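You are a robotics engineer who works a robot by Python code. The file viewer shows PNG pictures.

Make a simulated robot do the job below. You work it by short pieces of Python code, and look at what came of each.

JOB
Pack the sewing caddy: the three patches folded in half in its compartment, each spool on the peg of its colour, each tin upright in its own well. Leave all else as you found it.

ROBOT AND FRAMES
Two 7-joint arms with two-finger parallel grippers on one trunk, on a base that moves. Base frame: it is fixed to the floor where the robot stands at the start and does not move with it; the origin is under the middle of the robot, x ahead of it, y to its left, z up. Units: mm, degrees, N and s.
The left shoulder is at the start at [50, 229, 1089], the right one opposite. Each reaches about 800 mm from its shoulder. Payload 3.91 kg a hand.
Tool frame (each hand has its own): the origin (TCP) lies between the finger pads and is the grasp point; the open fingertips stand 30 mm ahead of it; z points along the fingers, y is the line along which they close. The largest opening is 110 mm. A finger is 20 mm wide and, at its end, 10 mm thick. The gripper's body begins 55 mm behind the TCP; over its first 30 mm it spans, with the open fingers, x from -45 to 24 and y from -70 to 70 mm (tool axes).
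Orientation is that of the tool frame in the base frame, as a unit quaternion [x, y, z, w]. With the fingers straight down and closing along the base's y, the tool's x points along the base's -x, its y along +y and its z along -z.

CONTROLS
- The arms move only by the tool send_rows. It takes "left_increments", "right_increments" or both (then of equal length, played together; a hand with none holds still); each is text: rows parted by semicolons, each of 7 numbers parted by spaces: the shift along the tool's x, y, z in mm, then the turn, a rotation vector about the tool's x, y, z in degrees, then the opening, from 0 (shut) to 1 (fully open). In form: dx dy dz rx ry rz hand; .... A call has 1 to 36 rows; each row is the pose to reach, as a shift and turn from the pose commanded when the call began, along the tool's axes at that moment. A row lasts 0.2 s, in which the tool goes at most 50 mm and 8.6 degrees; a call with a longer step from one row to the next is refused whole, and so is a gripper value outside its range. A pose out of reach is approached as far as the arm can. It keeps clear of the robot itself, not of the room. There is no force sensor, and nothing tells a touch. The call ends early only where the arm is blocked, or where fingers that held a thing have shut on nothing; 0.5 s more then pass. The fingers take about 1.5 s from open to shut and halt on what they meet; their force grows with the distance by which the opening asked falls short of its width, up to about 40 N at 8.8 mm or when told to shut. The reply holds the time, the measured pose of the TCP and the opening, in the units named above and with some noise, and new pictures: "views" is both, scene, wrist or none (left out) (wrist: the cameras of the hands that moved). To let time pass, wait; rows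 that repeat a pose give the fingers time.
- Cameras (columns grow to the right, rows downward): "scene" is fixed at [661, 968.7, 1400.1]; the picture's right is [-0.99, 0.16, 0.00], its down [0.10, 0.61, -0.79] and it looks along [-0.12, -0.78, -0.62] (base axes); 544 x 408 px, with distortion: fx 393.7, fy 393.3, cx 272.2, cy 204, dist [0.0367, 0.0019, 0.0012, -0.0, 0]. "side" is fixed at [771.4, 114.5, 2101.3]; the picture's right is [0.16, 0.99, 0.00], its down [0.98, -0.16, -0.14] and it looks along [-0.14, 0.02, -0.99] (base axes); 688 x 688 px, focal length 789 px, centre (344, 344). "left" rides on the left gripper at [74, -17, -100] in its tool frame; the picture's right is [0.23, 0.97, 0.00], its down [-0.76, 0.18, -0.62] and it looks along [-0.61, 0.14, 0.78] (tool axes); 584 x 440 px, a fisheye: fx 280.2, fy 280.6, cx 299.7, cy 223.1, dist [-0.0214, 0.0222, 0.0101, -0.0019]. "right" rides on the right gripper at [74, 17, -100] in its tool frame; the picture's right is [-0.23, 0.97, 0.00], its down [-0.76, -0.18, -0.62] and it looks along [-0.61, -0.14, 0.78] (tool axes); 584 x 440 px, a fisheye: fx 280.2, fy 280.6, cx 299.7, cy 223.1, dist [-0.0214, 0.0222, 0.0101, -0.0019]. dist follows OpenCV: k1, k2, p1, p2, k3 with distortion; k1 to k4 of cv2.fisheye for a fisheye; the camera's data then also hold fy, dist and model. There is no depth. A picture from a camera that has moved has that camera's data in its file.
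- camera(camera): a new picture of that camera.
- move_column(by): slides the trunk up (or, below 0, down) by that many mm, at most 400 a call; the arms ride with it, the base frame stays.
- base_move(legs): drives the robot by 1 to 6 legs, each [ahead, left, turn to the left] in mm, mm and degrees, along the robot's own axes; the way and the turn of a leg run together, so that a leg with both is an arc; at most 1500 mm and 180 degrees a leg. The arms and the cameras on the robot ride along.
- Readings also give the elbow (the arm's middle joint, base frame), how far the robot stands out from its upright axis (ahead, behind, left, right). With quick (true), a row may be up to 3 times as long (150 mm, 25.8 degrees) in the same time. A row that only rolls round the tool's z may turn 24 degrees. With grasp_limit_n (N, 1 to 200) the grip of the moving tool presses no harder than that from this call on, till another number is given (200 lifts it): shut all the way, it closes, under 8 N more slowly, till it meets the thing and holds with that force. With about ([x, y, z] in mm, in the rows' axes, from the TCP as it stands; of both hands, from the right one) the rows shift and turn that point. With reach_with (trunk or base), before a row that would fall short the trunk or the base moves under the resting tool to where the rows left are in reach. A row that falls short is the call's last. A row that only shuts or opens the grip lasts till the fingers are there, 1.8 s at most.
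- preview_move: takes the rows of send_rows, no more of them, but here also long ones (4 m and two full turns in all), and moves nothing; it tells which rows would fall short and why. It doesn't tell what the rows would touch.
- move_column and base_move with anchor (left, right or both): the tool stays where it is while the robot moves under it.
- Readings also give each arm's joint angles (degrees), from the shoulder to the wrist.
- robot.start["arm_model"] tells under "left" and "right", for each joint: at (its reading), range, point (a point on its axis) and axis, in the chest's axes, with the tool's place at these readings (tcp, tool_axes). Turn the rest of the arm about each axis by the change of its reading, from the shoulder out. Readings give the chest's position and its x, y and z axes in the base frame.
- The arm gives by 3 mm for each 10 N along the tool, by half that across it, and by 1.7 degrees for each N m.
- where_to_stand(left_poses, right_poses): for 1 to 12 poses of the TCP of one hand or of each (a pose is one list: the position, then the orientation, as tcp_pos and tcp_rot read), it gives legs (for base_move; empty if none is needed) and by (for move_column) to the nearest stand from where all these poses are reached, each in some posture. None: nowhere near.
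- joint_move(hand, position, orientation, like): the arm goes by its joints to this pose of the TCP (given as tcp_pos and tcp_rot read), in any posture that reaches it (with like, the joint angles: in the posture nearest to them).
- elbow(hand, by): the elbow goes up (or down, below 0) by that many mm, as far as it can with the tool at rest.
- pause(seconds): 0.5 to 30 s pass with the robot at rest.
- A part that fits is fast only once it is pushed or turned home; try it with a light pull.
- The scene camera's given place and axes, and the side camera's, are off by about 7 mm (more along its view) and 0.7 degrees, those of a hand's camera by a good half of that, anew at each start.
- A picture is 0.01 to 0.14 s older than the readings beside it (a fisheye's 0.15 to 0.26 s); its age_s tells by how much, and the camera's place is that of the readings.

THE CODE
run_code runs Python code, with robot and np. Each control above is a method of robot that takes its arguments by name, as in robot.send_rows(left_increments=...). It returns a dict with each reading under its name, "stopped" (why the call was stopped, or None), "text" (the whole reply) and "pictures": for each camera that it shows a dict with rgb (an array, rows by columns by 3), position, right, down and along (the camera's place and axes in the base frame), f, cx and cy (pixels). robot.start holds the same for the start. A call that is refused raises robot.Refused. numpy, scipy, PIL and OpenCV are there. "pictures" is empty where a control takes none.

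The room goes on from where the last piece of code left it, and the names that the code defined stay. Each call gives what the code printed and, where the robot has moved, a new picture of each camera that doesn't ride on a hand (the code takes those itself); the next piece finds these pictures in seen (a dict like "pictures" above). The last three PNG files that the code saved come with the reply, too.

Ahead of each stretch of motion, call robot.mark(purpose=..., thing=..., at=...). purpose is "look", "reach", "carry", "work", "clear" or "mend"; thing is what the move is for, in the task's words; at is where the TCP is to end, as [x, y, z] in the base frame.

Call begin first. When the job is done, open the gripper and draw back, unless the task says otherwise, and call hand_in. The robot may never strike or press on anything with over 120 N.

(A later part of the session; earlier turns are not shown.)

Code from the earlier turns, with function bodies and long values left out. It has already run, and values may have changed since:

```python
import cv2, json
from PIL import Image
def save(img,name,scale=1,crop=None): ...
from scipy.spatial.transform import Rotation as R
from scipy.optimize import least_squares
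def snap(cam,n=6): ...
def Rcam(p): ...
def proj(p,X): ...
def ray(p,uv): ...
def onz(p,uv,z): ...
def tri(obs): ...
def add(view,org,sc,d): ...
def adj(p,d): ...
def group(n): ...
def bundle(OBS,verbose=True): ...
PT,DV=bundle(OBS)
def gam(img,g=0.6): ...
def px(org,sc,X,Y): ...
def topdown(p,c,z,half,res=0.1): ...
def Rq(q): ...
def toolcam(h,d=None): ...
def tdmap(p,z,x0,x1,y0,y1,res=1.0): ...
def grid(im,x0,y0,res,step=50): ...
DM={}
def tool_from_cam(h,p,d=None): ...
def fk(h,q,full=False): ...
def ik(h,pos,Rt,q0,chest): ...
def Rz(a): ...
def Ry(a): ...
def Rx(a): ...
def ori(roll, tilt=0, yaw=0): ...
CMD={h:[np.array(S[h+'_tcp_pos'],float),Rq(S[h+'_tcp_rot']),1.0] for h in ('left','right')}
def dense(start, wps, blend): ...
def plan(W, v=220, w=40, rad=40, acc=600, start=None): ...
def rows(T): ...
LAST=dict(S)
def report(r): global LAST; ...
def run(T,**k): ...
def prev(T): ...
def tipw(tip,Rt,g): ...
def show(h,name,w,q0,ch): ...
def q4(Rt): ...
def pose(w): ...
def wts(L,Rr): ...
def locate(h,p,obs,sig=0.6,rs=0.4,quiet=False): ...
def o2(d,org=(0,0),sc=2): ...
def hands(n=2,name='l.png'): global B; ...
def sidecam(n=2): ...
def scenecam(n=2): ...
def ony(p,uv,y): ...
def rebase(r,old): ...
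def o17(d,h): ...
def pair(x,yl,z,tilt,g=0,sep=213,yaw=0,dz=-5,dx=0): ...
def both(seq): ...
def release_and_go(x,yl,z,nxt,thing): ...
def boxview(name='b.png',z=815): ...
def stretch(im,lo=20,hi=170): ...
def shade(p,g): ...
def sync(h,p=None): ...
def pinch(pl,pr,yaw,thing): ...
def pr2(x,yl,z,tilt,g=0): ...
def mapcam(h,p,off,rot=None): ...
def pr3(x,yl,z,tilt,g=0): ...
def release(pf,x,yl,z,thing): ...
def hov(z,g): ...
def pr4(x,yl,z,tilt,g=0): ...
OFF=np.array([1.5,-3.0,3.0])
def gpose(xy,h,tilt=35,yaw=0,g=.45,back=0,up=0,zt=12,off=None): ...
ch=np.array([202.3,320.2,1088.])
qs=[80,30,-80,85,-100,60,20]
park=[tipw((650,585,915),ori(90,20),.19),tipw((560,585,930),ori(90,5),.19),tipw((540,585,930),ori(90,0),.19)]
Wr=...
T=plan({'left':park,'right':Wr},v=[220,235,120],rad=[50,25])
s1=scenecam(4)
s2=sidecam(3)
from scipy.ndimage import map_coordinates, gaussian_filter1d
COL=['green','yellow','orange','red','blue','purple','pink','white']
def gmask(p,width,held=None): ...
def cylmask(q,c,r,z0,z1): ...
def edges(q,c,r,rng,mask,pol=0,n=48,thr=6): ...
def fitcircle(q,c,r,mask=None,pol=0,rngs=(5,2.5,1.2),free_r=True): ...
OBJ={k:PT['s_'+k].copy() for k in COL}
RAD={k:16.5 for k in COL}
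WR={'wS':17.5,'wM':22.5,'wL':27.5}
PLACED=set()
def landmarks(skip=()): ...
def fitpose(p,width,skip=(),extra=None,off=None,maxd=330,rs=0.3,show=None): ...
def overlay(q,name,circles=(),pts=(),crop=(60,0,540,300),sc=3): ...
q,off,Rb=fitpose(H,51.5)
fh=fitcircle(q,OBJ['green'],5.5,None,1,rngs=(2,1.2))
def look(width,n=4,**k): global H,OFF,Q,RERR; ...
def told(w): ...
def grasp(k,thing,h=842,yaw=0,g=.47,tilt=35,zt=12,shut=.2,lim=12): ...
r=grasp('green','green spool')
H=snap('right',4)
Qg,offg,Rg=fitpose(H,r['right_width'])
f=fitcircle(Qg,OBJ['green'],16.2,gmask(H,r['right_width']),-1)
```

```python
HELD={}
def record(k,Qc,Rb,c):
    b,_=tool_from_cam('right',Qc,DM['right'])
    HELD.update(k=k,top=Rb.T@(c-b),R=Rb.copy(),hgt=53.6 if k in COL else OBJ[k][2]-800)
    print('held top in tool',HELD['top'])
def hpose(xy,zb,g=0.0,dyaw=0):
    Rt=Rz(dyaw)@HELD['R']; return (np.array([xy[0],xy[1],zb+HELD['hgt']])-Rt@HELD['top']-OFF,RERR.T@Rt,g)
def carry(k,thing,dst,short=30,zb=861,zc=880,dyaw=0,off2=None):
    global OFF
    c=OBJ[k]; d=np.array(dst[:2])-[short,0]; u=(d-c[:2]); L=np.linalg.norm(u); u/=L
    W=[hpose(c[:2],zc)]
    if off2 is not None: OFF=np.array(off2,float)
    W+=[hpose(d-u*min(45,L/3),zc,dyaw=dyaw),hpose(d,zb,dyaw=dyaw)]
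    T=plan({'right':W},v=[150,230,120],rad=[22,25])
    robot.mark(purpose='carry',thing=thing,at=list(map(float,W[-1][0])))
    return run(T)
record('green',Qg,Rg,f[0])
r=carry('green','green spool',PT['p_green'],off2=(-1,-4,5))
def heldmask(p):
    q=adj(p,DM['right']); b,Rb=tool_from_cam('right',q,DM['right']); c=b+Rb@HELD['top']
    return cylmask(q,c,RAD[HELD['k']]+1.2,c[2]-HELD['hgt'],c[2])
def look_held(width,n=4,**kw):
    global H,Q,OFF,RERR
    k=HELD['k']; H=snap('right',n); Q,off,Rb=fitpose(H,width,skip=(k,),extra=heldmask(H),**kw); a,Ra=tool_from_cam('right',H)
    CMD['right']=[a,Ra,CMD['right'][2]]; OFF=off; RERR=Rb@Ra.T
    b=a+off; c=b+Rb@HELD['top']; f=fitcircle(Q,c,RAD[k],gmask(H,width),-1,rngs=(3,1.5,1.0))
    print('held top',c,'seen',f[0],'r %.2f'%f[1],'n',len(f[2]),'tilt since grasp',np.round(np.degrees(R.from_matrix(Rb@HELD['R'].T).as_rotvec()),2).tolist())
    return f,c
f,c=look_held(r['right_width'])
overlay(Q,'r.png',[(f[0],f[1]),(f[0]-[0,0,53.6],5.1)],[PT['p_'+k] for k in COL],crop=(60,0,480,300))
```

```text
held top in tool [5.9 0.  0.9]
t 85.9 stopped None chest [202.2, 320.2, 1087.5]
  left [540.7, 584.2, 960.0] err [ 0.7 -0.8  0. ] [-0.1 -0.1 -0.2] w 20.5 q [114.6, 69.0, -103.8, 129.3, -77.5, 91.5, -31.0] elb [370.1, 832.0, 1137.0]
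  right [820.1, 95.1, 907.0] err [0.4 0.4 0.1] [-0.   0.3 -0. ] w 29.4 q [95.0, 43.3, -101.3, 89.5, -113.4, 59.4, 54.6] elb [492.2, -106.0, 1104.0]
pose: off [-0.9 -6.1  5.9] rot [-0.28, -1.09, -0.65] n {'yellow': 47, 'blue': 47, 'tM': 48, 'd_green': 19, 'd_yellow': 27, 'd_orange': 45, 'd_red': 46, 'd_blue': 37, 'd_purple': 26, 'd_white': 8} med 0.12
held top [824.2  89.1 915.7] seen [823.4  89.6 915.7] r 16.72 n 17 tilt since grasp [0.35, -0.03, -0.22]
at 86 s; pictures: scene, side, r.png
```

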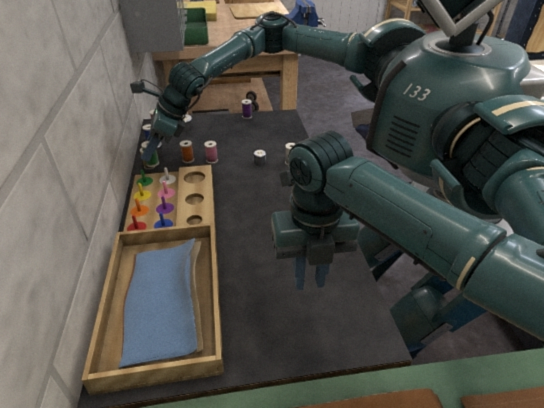

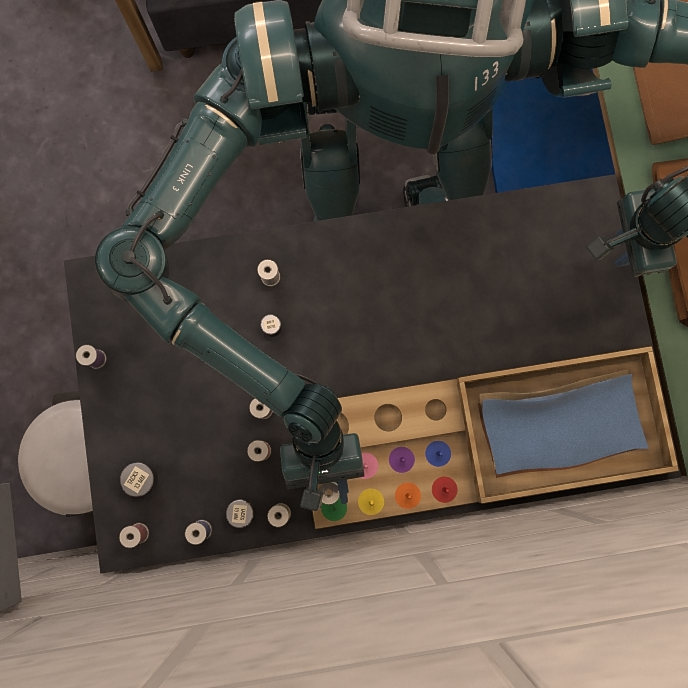

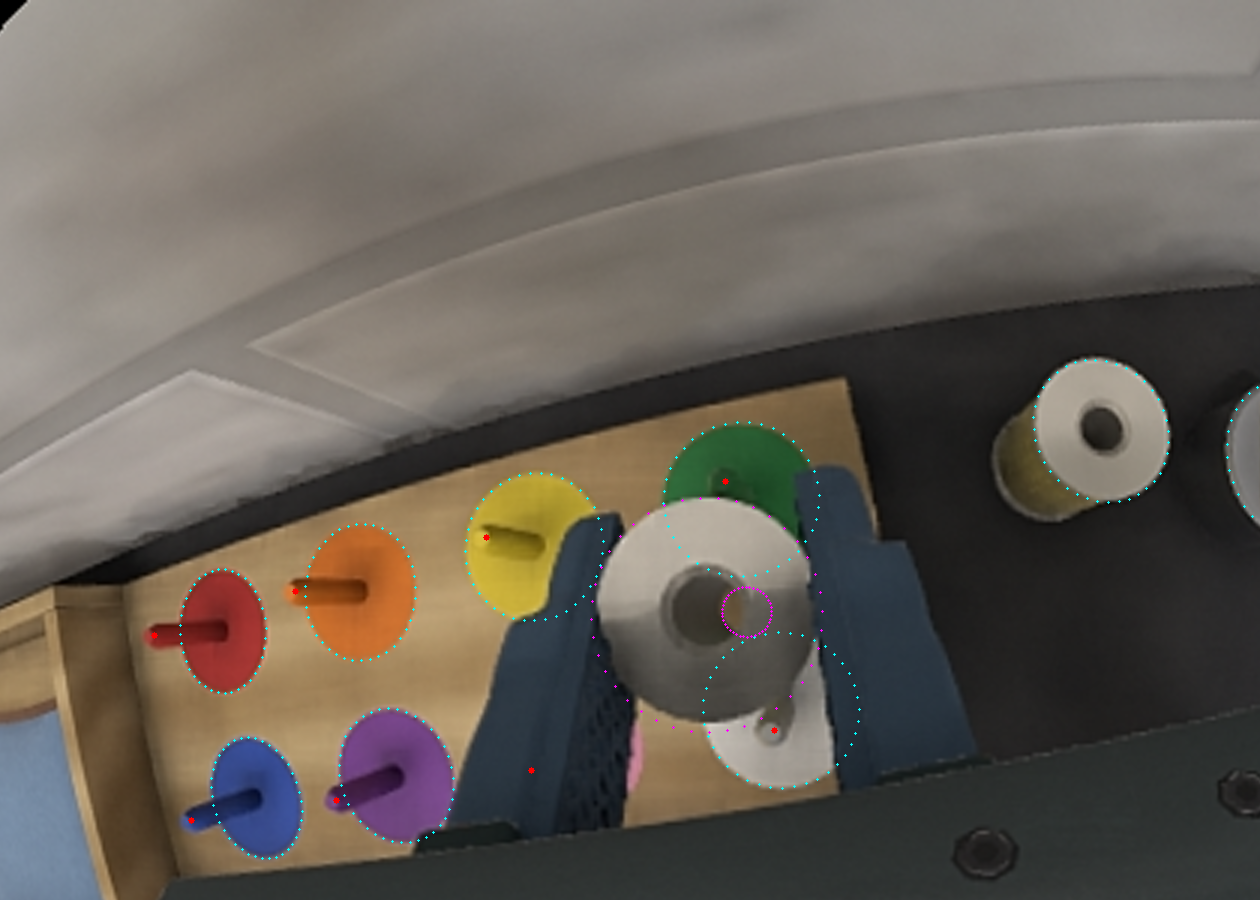

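```python
PEG={k:(PT['d_'+k]*.7+PT['p_'+k]*.3)[:2] for k in COL}
def insert(k,thing,zend,dyaw=0,xy=None):
    xy=PEG[k] if xy is None else xy
    W=[hpose(xy,856,dyaw=dyaw),hpose(xy,846,dyaw=dyaw),hpose(xy,836,dyaw=dyaw),hpose(xy,zend,dyaw=dyaw)]
    T=plan({'right':W},v=[80,35,30,70],rad=[6,2,2],acc=400)
    robot.mark(purpose='carry',thing=thing,at=list(map(float,W[-1][0])))
    return run(T)
r=insert('green','green spool',813)
def look_held(width,n=4,**kw):
    global H,Q,OFF,RERR
    k=HELD['k']; H=snap('right',n); Q,off,Rb=fitpose(H,width,skip=(k,),extra=heldmask(H),**kw); a,Ra=tool_from_cam('right',H)
    CMD['right']=[a,Ra,CMD['right'][2]]; OFF=off; RERR=Rb@Ra.T
    b=a+off; c=b+Rb@HELD['top']; f=fitcircle(Q,c,RAD[k],gmask(H,width),0,rngs=(1.5,1.0))
    if f is None: print('held thing not found'); return (c,0),c
    print('held top',c,'seen',f[0],'r %.2f'%f[1],'n',len(f[2]),'tilt since grasp',np.round(np.degrees(R.from_matrix(Rb@HELD['R'].T).as_rotvec()),2).tolist())
    return f,c
f,c=look_held(r['right_width'])
overlay(Q,'r.png',[(f[0],f[1])],[PT['p_'+k] for k in COL],crop=(60,0,480,300))
save(scenecam(3)['rgb'],'s.png',7,(110,110,230,240))
```

```text
t 87.6 stopped None chest [202.3, 320.3, 1089.1]
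  left [540.7, 584.3, 960.0] err [ 0.7 -0.7  0. ] [-0.2 -0.1 -0.2] w 20.5 q [114.4, 69.1, -104.0, 129.4, -77.8, 91.3, -31.0] elb [370.0, 832.0, 1138.0]
  right [850.1, 97.0, 858.0] err [ 0.3 -0.1 -0. ] [ 0.2  0.1 -0.2] w 29.4 q [89.5, 37.8, -102.9, 78.9, -114.5, 52.6, 52.4] elb [510.1, -83.1, 1081.9]
pose: off [-0.4 -6.2 10.3] rot [-0.37, -0.7, -0.7] n {'yellow': 48, 'tM': 48, 'd_yellow': 19, 'd_orange': 45, 'd_red': 45} med 0.15
held top [855.   90.7 871. ] seen [854.9  90.9 871. ] r 16.07 n 22 tilt since grasp [0.28, 0.36, -0.24]
at 88 s; pictures: scene, side, r.png, s.png
```

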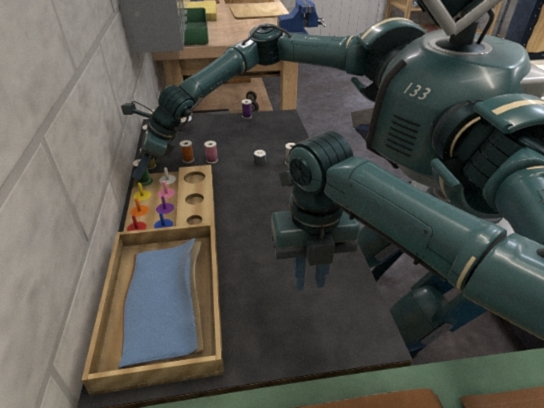

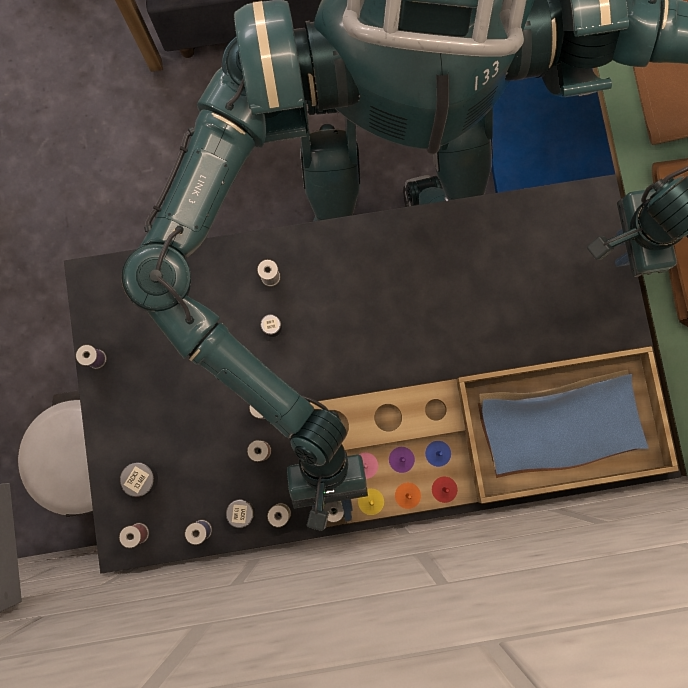

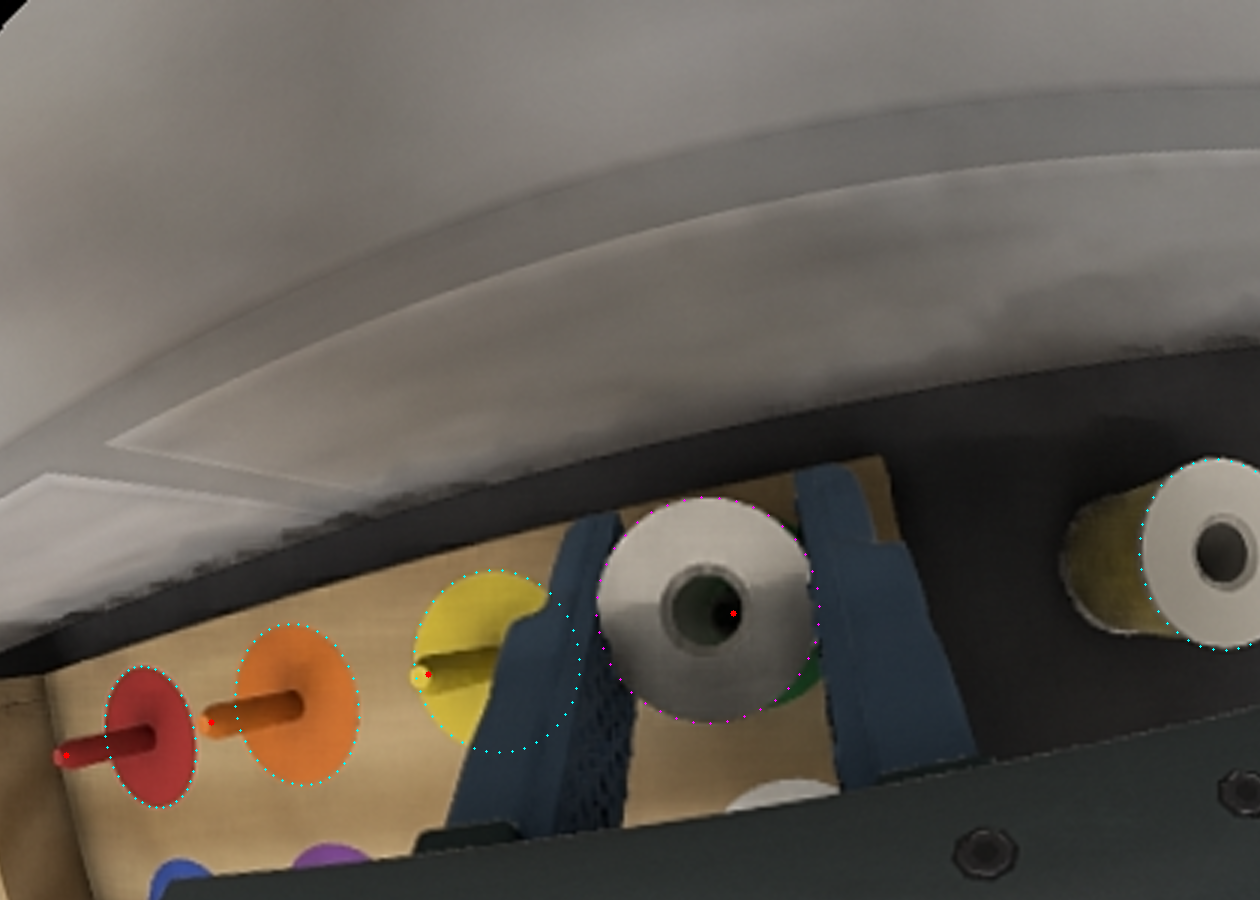

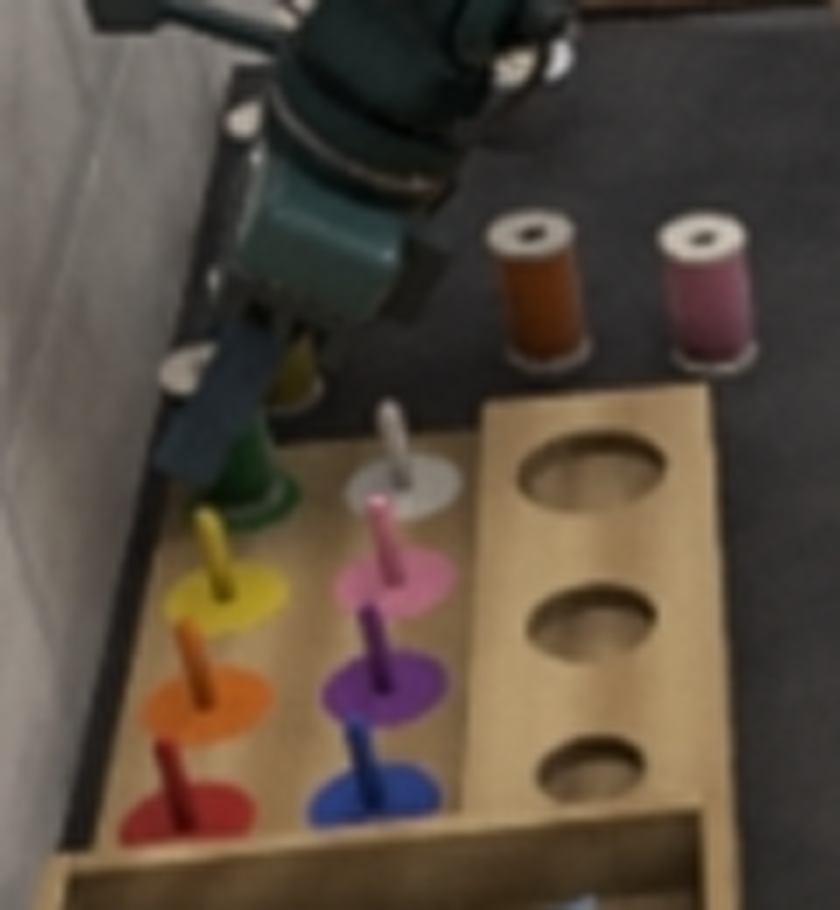

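```python
def let_go(thing,xy,zb,nxt=None,nthing=None,g=.41,gn=.47,dyaw=0,nyaw=0,offn=None,h=842,upn=12,tiltn=35,ztn=12):
    global OFF
    k=HELD['k']; w=hpose(xy,zb,0,dyaw); Rt=w[1]
    robot.mark(purpose='clear',thing=thing,at=list(map(float,w[0]-45*Rt[:,2]+[0,0,22])))
    T=[] if np.linalg.norm(w[0]-CMD['right'][0])<0.8 else [list(w)]
    T.append([w[0],Rt,g]); st={'right':list(T[-1])}
    PLACED.add(k); OBJ[k]=np.array([xy[0],xy[1],810.4+HELD['hgt']])
    W=[(w[0]-20*Rt[:,2]+[0,0,8],Rt,g),(w[0]-45*Rt[:,2]+[0,0,24],Rt,g)]; v=[110,180]; rad=[8]
    if nxt:
        if offn is not None: OFF=np.array(offn,float)
        W+=[told(gpose(OBJ[nxt],h,tiltn,nyaw,gn,back=52,up=upn+20,zt=ztn)),told(gpose(OBJ[nxt],h,tiltn,nyaw,gn,back=45,up=upn,zt=ztn))]; v+=[235,120]; rad+=[15,15]
    T2=plan({'right':W},v=v,rad=rad,start=st)['right']
    if nxt:
        # split the marks where the hand has drawn clear
        n=next(i for i,t in enumerate(T2) if t[0][2]>w[0][2]+48)+1
        r=run({'right':T+T2}) if False else None
        prev({'right':T+T2})
        r=run({'right':T}); robot.mark(purpose='reach',thing=nthing,at=list(map(float,W[-1][0])))
        return run({'right':T2})
    return run({'right':T+T2})
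r=let_go('green spool',PEG['green'],812.5,'yellow','yellow spool',gn=.41,offn=(-1,-6,6))
look(r['right_width'])
f=fitcircle(Q,OBJ['yellow'],16.2,gmask(H,r['right_width']),0,rngs=(2,1)); print(f[0],f[1],OBJ['yellow'])
g=fitcircle(Q,OBJ['green'],16.2,gmask(H,r['right_width']),0,rngs=(3,1.5,1)); print('green',g[0],g[1])
overlay(Q,'r.png',[(f[0],f[1]),(g[0],g[1])],crop=(60,0,520,300))
```

```text
8 rows: every row is in reach
t 88.3 stopped None chest [202.2, 320.4, 1089.1]
  left [540.7, 584.4, 960.0] err [ 0.7 -0.6  0. ] [-0.2 -0.1 -0.2] w 20.5 q [114.4, 69.1, -104.0, 129.4, -77.8, 91.3, -31.0] elb [370.0, 832.0, 1138.0]
  right [850.0, 97.3, 853.1] err [0.7 0.1 0. ] [-0.3 -0.1  0.2] w 45.4 q [89.0, 37.8, -103.3, 79.1, -115.7, 52.0, 52.7] elb [510.0, -81.9, 1080.0]
t 89.9 stopped None chest [202.4, 320.4, 1087.9]
  left [540.8, 584.4, 960.0] err [ 0.8 -0.6  0. ] [-0.2 -0.1 -0.2] w 20.5 q [114.6, 69.1, -103.9, 129.3, -77.6, 91.4, -31.0] elb [370.0, 831.8, 1137.0]
  right [818.0, 10.6, 895.7] err [ 1.  -0.3  1. ] [-0.3 -0.3  0.4] w 45.4 q [94.4, 53.1, -102.8, 88.2, -110.0, 53.3, 42.9] elb [455.2, -143.9, 1098.9]
pose: off [-2.  -7.4  9.5] rot [-0.25, -0.58, -0.66] n {'yellow': 47, 'red': 20, 'blue': 48, 'tM': 32, 'tL': 38, 'd_green': 17, 'd_yellow': 32, 'd_orange': 45, 'd_purple': 45, 'd_pink': 44} med 0.13
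[849.3   4.7 853.6] 16.08618140510044 [848.7   4.9 853.6]
green [855.1  90.8 864. ] 16.147803168951654
at 90 s; pictures: scene, side, r.png
```

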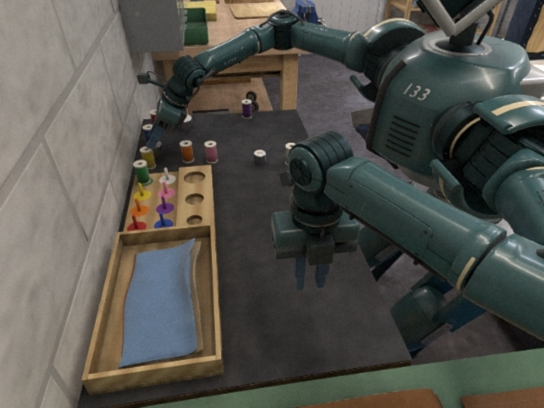

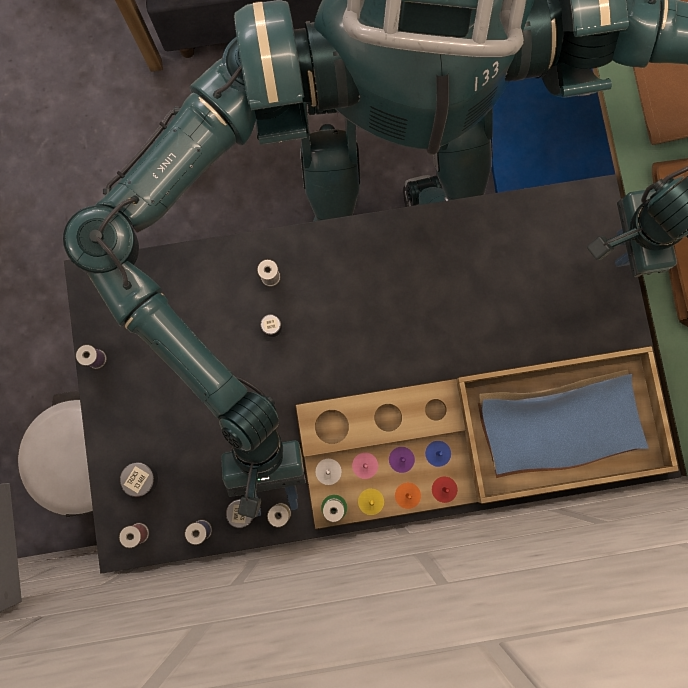

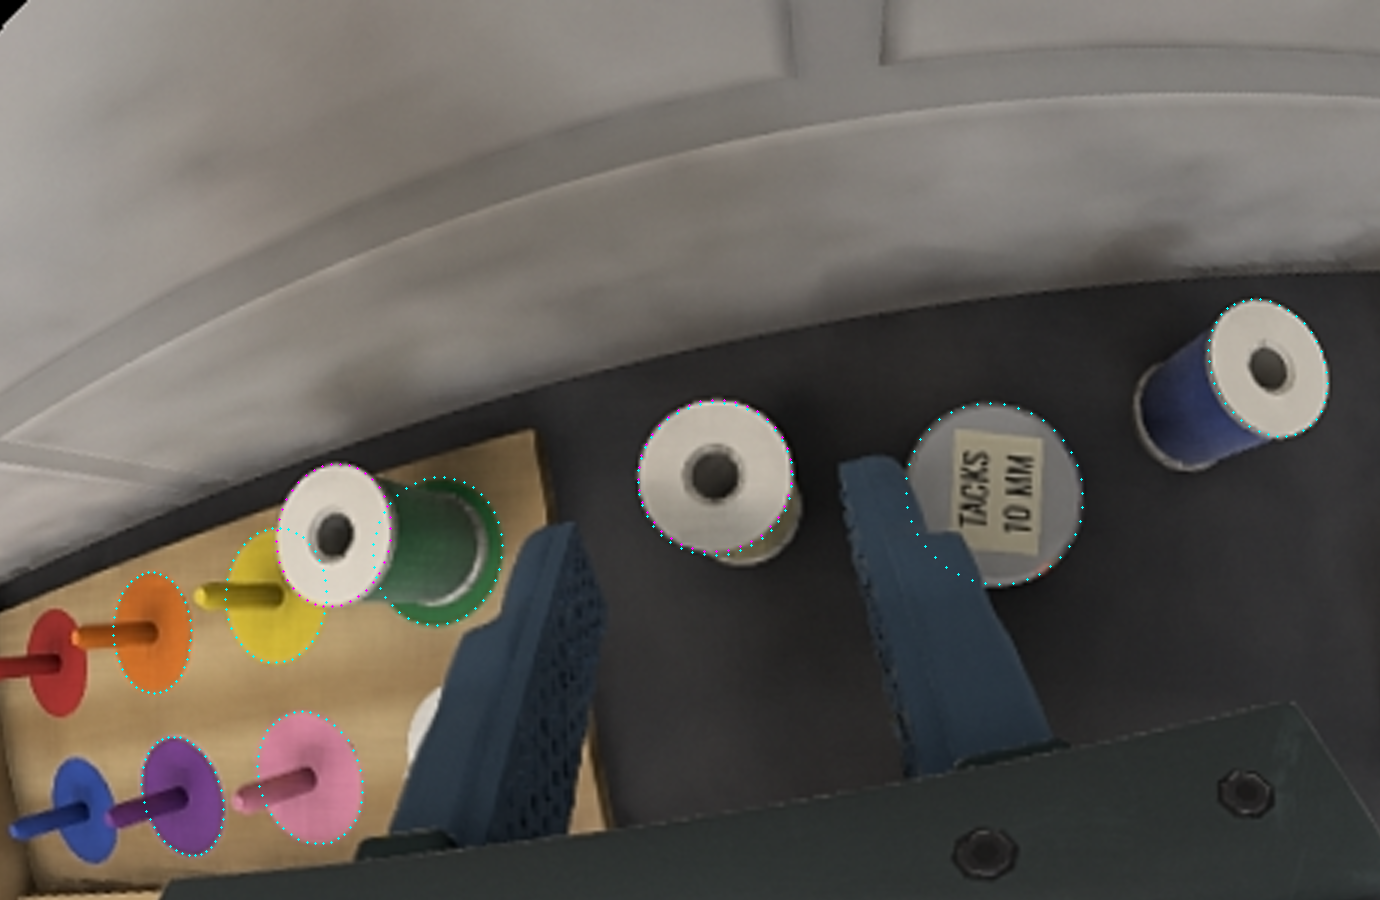

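```python
MEAS=set()
def landmarks(skip=()):
    L=[(k,OBJ[k],RAD[k],0 if k in PLACED else -1) for k in OBJ if k not in skip and (k not in PLACED or k in MEAS)]
    L+=[('d_'+k,PT['d_'+k],21.0,0) for k in COL]+[(k,PT[k],WR[k],0) for k in WR if 't'+k[1] not in PLACED]
    return L
def measure_placed(k):
    q=sidecam(4); f=fitcircle(q,OBJ[k],RAD[k],None,-1,rngs=(3.5,2.5))
    if f is not None:
        print(k,'placed at',f[0],'r %.2f'%f[1],'n',len(f[2]),'res %.2f'%f[3],'aim',OBJ[k][:2])
        if len(f[2])>30 and f[3]<.4: OBJ[k]=f[0]; MEAS.add(k)
measure_placed('green')
def pick(k,thing,dst,off2,yaw=0,g=.47,dyaw=0,**kw):
    global H
    f=fitcircle(Q,OBJ[k],RAD[k],gmask(H,LAST['right_width']),0,rngs=(2,1)); print('target',f[0],f[1],'map',OBJ[k])
    assert np.linalg.norm(f[0]-OBJ[k])<2.5
    OBJ[k]=f[0]
    r=grasp(k,thing,yaw=yaw,g=g); wd=r['right_width']; assert 27<wd<33 and not r['stopped']
    H=snap('right',4); Qg,offg,Rg=fitpose(H,wd,skip=())
    f=fitcircle(Qg,OBJ[k],RAD[k],gmask(H,wd),0,rngs=(2.5,1.5,1)); print('gripped',f[0],f[1],len(f[2]))
    overlay(Qg,'g.png',[(f[0],f[1]),(f[0]-[0,0,53.6],5.1)],crop=(200,120,400,280))
    record(k,Qg,Rg,f[0])
    r=carry(k,thing,dst,off2=off2,dyaw=dyaw,**kw)
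    f,c=look_held(r['right_width'])
    overlay(Q,'r.png',[(c,16.2),(c-[0,0,53.6],5.1)],[PT['p_'+k] for k in COL],crop=(60,60,500,300))
pick('yellow','yellow spool',PEG['yellow'],(-1,-6,6.5),g=.41)
```

```text
green placed at [855.3  90.4 864. ] r 16.21 n 48 res 0.24 aim [854.2  91. ]
target [849.3   4.7 853.6] 16.08618140510044 map [848.7   4.9 853.6]
t 92.6 stopped None chest [202.4, 320.4, 1087.8]
  left [540.7, 584.3, 960.0] err [ 0.7 -0.7  0. ] [-0.2 -0.1 -0.2] w 20.5 q [114.6, 69.1, -103.9, 129.3, -77.6, 91.4, -31.0] elb [370.0, 831.8, 1137.0]
  right [844.4, 12.3, 842.7] err [-0.1  0.1  0.4] [-0.3 -0.  -0.1] w 29.8 q [87.9, 47.2, -103.1, 78.2, -111.5, 47.1, 42.2] elb [478.1, -121.9, 1074.8]
pose: off [-0.7 -7.1  5.2] rot [-0.12, -0.52, -0.64] n {'green': 48, 'yellow': 22, 'blue': 46, 'tM': 38, 'd_green': 29, 'd_yellow': 14, 'd_orange': 44, 'd_red': 39, 'd_purple': 29, 'd_pink': 7, 'd_white': 5} med 0.13
gripped [849.5   5.2 853.6] 16.04153870441144 22
held top in tool [ 8.2 -0.1 -1.4]
t 94.7 stopped None chest [202.3, 320.3, 1087.4]
  left [540.6, 584.4, 960.0] err [ 0.6 -0.6  0. ] [-0.1 -0.2 -0.2] w 20.5 q [114.6, 69.1, -103.8, 129.3, -77.5, 91.5, -31.0] elb [370.0, 831.8, 1137.0]
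  right [819.5, 157.6, 901.4] err [ 0.2  0.5 -0.8] [-0.4 -0.  -0.1] w 29.8 q [95.2, 34.6, -102.8, 88.5, -116.1, 61.6, 62.9] elb [518.9, -68.1, 1107.0]
pose: off [ 1.1 -6.9  6.8] rot [-0.26, -0.8, -0.57] n {'green': 48, 'orange': 36, 'tM': 40, 'd_green': 22, 'd_yellow': 18, 'd_orange': 27, 'd_red': 46, 'd_blue': 27, 'd_pink': 7, 'd_white': 22} med 0.08
held top [826.2 151.  914.3] seen [826.2 151.  914.3] r 16.04 n 21 tilt since grasp [-0.28, -0.19, 0.03]
at 95 s; pictures: scene, side, g.png, r.png
```

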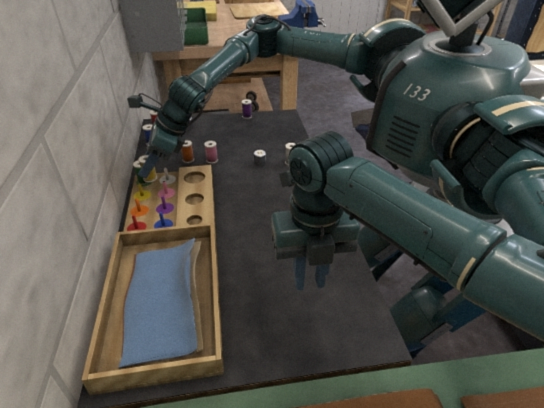

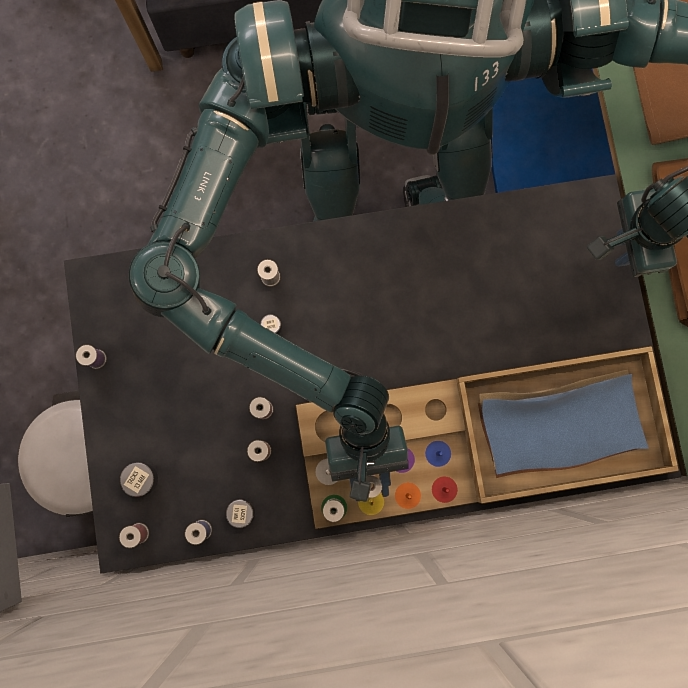

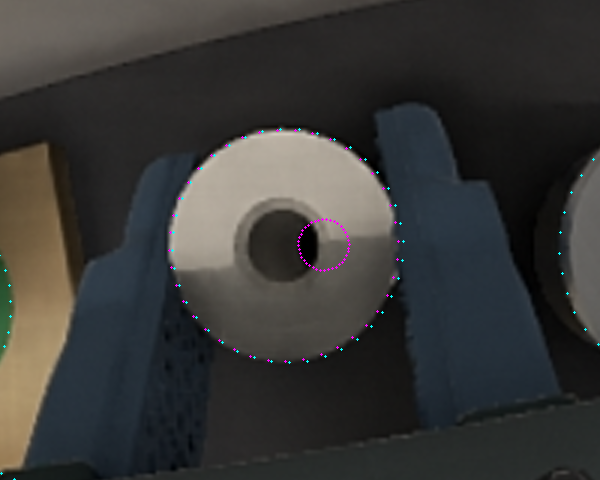

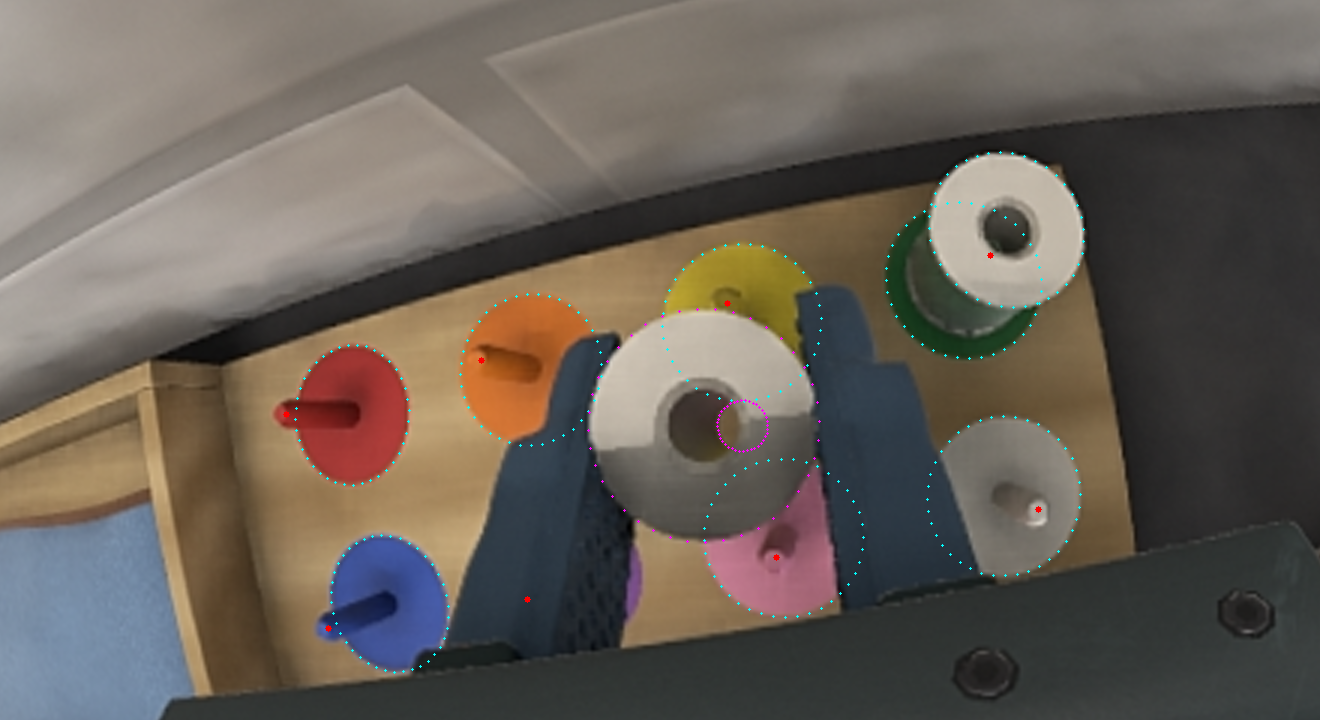

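```python
def place(k,thing,nxt,nthing,dyaw=0,**kw):
    r=insert(k,thing,812.5,dyaw=dyaw); assert not r['stopped']
    f,c=look_held(r['right_width'])
    overlay(Q,'g.png',[(c,16.2)],[PT['p_'+k] for k in COL],crop=(100,100,480,280),sc=2)
    err=np.linalg.norm(c[:2]-PEG[k]); slip=np.linalg.norm(f[0]-c)
    print('off peg %.1f slip %.1f bottom z %.1f'%(err,slip,c[2]-53.6))
    assert err<3 and slip<1.5 and abs(f[1]-16.1)<.5
    zb=c[2]-53.6; zb=zb if zb<814 else 812
    r=let_go(thing,c[:2],zb,nxt,nthing,dyaw=dyaw,**kw)
    measure_placed(k)
    if nxt:
        look(r['right_width']); overlay(Q,'r.png',crop=(20,0,560,300),sc=2)
place('yellow','yellow spool','orange','orange spool',offn=(-1.5,-7,6.5),h=844)
```

```text
t 96.4 stopped None chest [202.5, 320.3, 1087.4]
  left [540.6, 584.5, 959.9] err [ 0.6 -0.5 -0.1] [-0.2 -0.1 -0.2] w 20.5 q [114.6, 69.1, -103.8, 129.3, -77.5, 91.5, -31.0] elb [370.0, 831.8, 1137.0]
  right [848.2, 157.3, 853.4] err [ 1.  -0.6 -0. ] [ 0.2  0.2 -0. ] w 29.8 q [89.2, 30.4, -103.0, 78.1, -117.3, 55.6, 59.7] elb [531.1, -48.0, 1078.8]
pose: off [ 0.3 -6.3 13.1] rot [-0.2, -0.55, -0.6] n {'green': 48, 'orange': 21, 'tM': 10, 'd_green': 18, 'd_orange': 19, 'd_red': 45, 'd_blue': 5, 'd_pink': 6, 'd_white': 5} med 0.11
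held top [854.4 151.1 872.4] seen [854.4 151.2 872.4] r 16.07 n 22 tilt since grasp [0.45, 0.4, 0.01]
off peg 0.1 slip 0.0 bottom z 818.8
10 rows: every row is in reach
t 97.2 stopped None chest [202.4, 320.4, 1087.4]
  left [540.6, 584.5, 959.8] err [ 0.6 -0.5 -0.2] [-0.2 -0.1 -0.2] w 20.5 q [114.6, 69.1, -103.8, 129.3, -77.5, 91.5, -31.0] elb [370.0, 831.8, 1137.0]
  right [848.4, 157.9, 846.9] err [0.3 0.6 0.2] [-0.2  0.   0. ] w 44.8 q [88.6, 30.1, -103.4, 78.0, -118.7, 55.2, 60.5] elb [530.9, -45.9, 1076.0]
t 99.2 stopped None chest [202.4, 320.4, 1088.1]
  left [540.6, 584.5, 959.9] err [ 0.6 -0.5 -0.1] [-0.2 -0.1 -0.2] w 20.5 q [114.5, 69.1, -103.9, 129.4, -77.6, 91.4, -31.0] elb [370.1, 833.2, 1136.9]
  right [713.0, -3.9, 896.6] err [-0.6  1.   0.4] [-0.3 -0.2 -0.4] w 50.7 q [97.9, 70.3, -106.0, 113.9, -118.7, 57.6, 53.5] elb [375.9, -194.0, 1099.2]
yellow placed at [855.  151.4 864. ] r 16.16 n 48 res 0.13 aim [854.4 151.1]
pose: off [-2.9 -6.8  9.7] rot [-0.42, -1.32, -0.59] n {'green': 47, 'yellow': 47, 'orange': 48, 'blue': 13, 'pink': 23, 'tM': 48, 'tL': 47, 'd_green': 30, 'd_yellow': 29, 'd_pink': 46, 'd_white': 47, 'wM': 48, 'wL': 36} med 0.15
at 99 s; pictures: scene, side, g.png, r.png
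```

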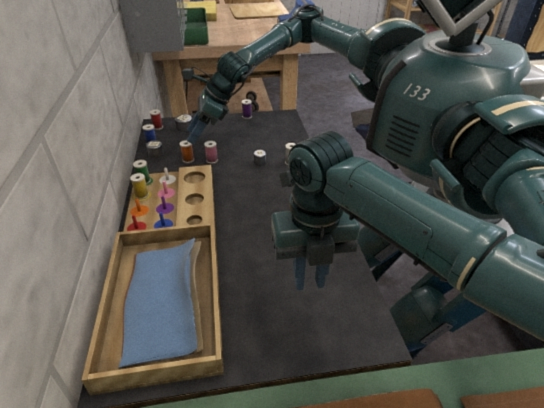

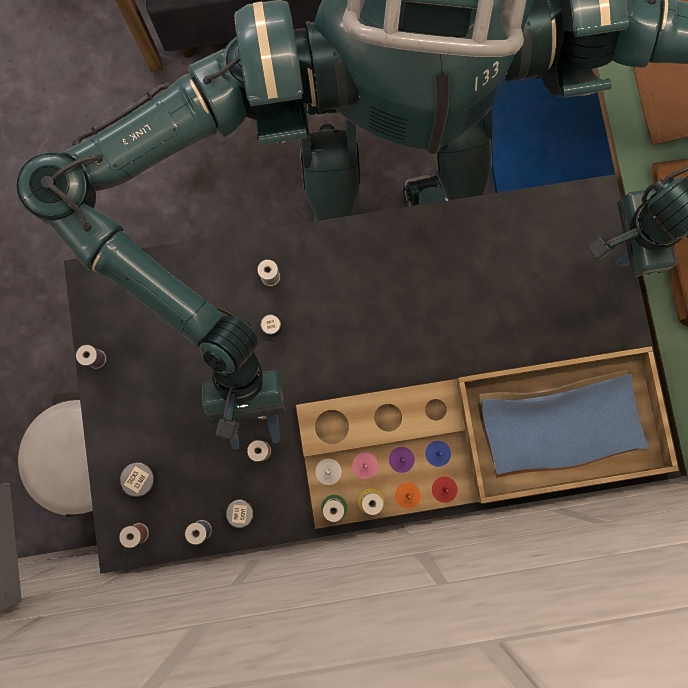

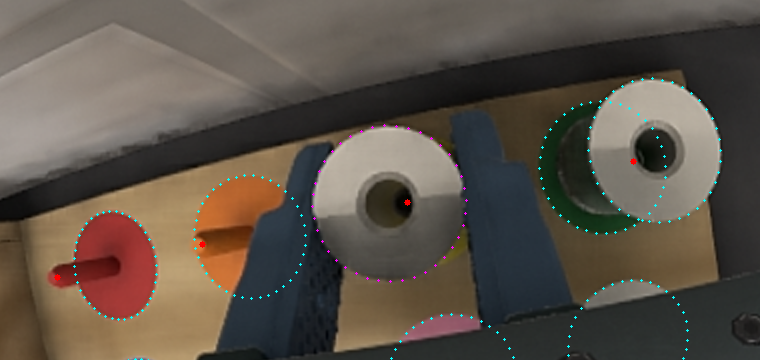

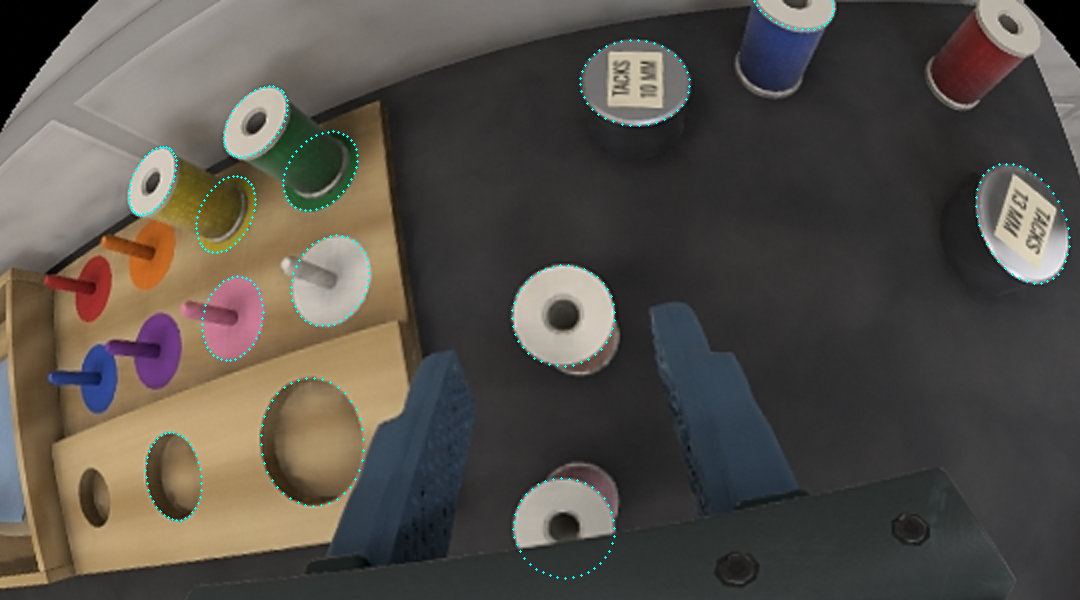

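```python
def pick(k,thing,dst,off2,yaw=0,g=.47,dyaw=0,h=844,**kw):
    global H
    f=fitcircle(Q,OBJ[k],RAD[k],gmask(H,LAST['right_width']),0,rngs=(2,1)); print('target',f[0],f[1],'map',OBJ[k])
    assert np.linalg.norm(f[0]-OBJ[k])<2.5
    OBJ[k]=f[0]
    r=grasp(k,thing,h=h,yaw=yaw,g=g); wd=r['right_width']; assert 27<wd<33 and not r['stopped']
    H=snap('right',4); Qg,offg,Rg=fitpose(H,wd,skip=())
    f=fitcircle(Qg,OBJ[k],RAD[k],gmask(H,wd),0,rngs=(2.5,1.5,1)); print('gripped',f[0],f[1],len(f[2]))
    overlay(Qg,'g.png',[(f[0],f[1]),(f[0]-[0,0,53.6],5.1)],crop=(200,120,400,280),sc=2)
    record(k,Qg,Rg,f[0])
    r=carry(k,thing,dst,off2=off2,dyaw=dyaw,**kw)
    f,c=look_held(r['right_width'])
    overlay(Q,'r.png',[(c,16.2),(c-[0,0,53.6],5.1)],[PT['p_'+k] for k in COL],crop=(60,60,500,300))
def report(r):
    global LAST
    LAST=r; h='right'
    print('t',r['time_s'],'stopped',r['stopped'],'chest z',r['chest position'][2],r[h+'_tcp_pos'],'err',np.array(r[h+'_tcp_pos'])-CMD[h][0],'w',r[h+'_width'],'q',np.round(r[h+'_joint angles']).astype(int).tolist())
pick('orange','orange spool',PEG['orange'],(1,-6.5,7.5),h=845)
```

```text
target [745.2 -11.9 853.7] 16.10985787276705 map [744.8 -11.9 853.7]
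t 102.1 stopped None chest z 1088.1 [740.9, -4.9, 845.8] err [-0.3  0.2  0.7] w 30.6 q [91, 65, -107, 105, -121, 51, 53]
pose: off [-0.2 -6.9  5.6] rot [-0.31, -0.57, -0.63] n {'green': 33, 'yellow': 19, 'orange': 24, 'tM': 40, 'tL': 15, 'd_green': 30, 'd_yellow': 25, 'd_orange': 26, 'd_purple': 39, 'd_pink': 45, 'd_white': 46, 'wM': 13, 'wL': 10} med 0.17
gripped [745.5 -11.4 853.7] 16.177949920232813 24
held top in tool [ 5.2 -0.4  1.1]
t 104.6 stopped None chest z 1087.7 [818.3, 218.1, 905.0] err [-0.1  0.8 -0.1] w 30.6 q [96, 25, -103, 84, -114, 64, 67]
pose: off [-0.4 -7.6  6. ] rot [-0.2, -0.58, -0.57] n {'green': 48, 'yellow': 48, 'pink': 35, 'tM': 13, 'd_green': 30, 'd_yellow': 25, 'd_orange': 24, 'd_red': 30, 'd_purple': 12, 'd_pink': 29, 'd_white': 47} med 0.14
held top [822.5 210.9 913. ] seen [822.5 210.9 913. ] r 16.18 n 24 tilt since grasp [0.1, 0.98, 0.08]
at 105 s; pictures: scene, side, g.png, r.png
```

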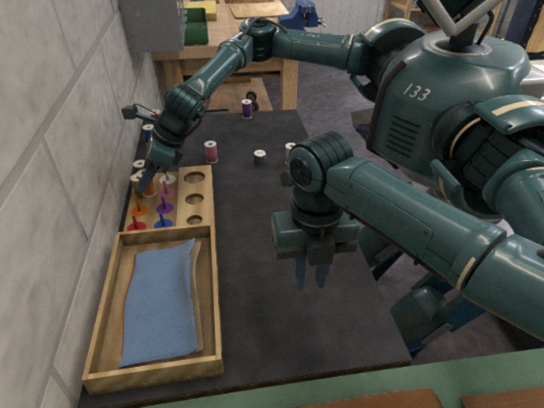

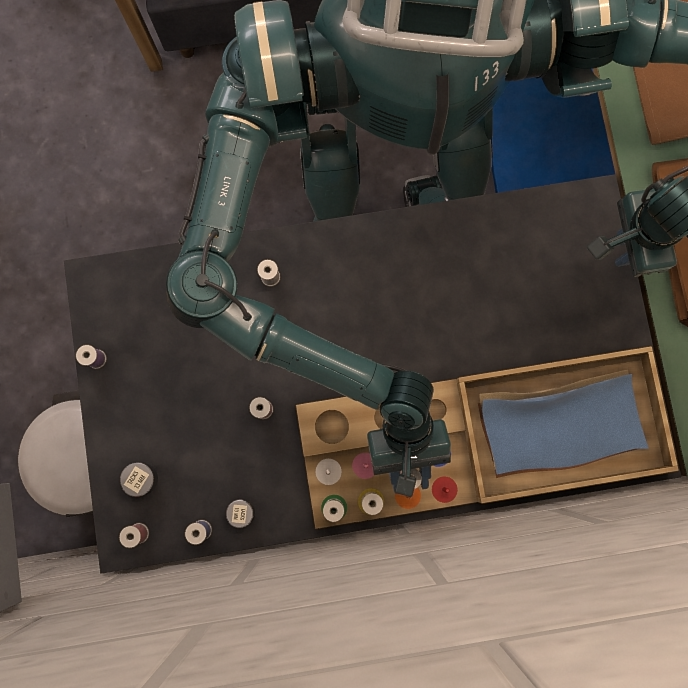

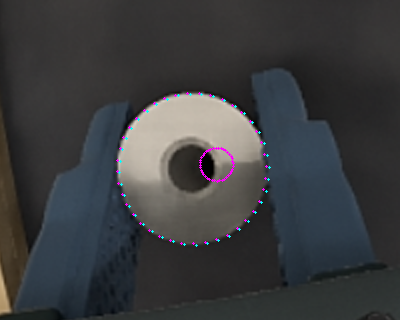

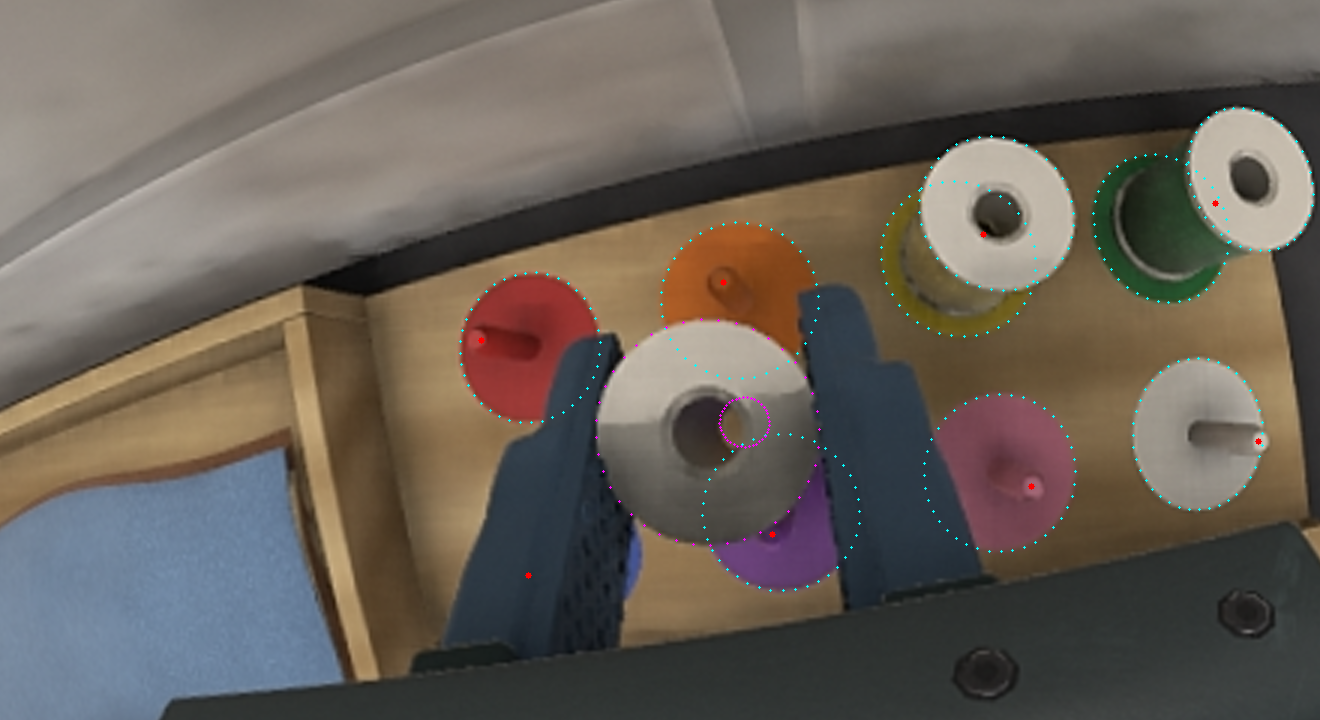

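```python
def place(k,thing,nxt,nthing,dyaw=0,zend=809,**kw):
    r=insert(k,thing,zend,dyaw=dyaw); assert not r['stopped']
    f,c=look_held(r['right_width'])
    overlay(Q,'g.png',[(c,16.2)],[PT['p_'+k] for k in COL],crop=(100,100,480,280),sc=2)
    err=np.linalg.norm(c[:2]-PEG[k]); slip=np.linalg.norm(f[0]-c)
    print('off peg %.1f slip %.1f bottom z %.1f'%(err,slip,c[2]-53.6))
    assert err<3 and slip<1.5 and abs(f[1]-16.1)<.6
    zb=c[2]-53.6; zb=zb if zb<814.5 else 812
    r=let_go(thing,c[:2],zb,nxt,nthing,dyaw=dyaw,**kw)
    measure_placed(k)
    if nxt:
        look(r['right_width']); overlay(Q,'r.png',crop=(20,0,560,300),sc=2)
place('orange','orange spool','red','red spool',offn=(-2,-7,7),h=844)
```

```text
t 106.7 stopped None chest z 1087.7 [849.9, 218.1, 855.3] err [ 0.  -0.4  0.8] w 30.6 q [90, 21, -104, 73, -117, 58, 64]
pose: off [ 1.1 -6.1  6.7] rot [-0.28, -0.19, -0.6] n {'green': 47, 'yellow': 48, 'd_green': 20, 'd_yellow': 19, 'd_red': 20, 'd_white': 17} med 0.11
held top [855.6 212.5 864. ] seen [855.6 212.5 864. ] r 16.17 n 24 tilt since grasp [-0.11, 0.43, -0.01]
off peg 1.8 slip 0.0 bottom z 810.4
14 rows: every row is in reach
t 107.2 stopped None chest z 1087.7 [849.4, 218.2, 853.7] err [-0.2 -0.  -1.5] w 45.6 q [90, 21, -104, 74, -118, 58, 64]
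t 110.2 stopped None chest z 1087.5 [813.8, -218.2, 894.6] err [ 1.3  0.3 -1.1] w 51.7 q [90, 64, -98, 59, -82, 48, -7]
orange placed at [855.4 212.1 864. ] r 16.24 n 48 res 0.15 aim [855.6 212.5]
pose: off [-4.5 -7.5  8.9] rot [0.03, 0.05, -0.42] n {'red': 47, 'blue': 48, 'tM': 48, 'tL': 7} med 0.09
at 110 s; pictures: scene, side, g.png, r.png
```

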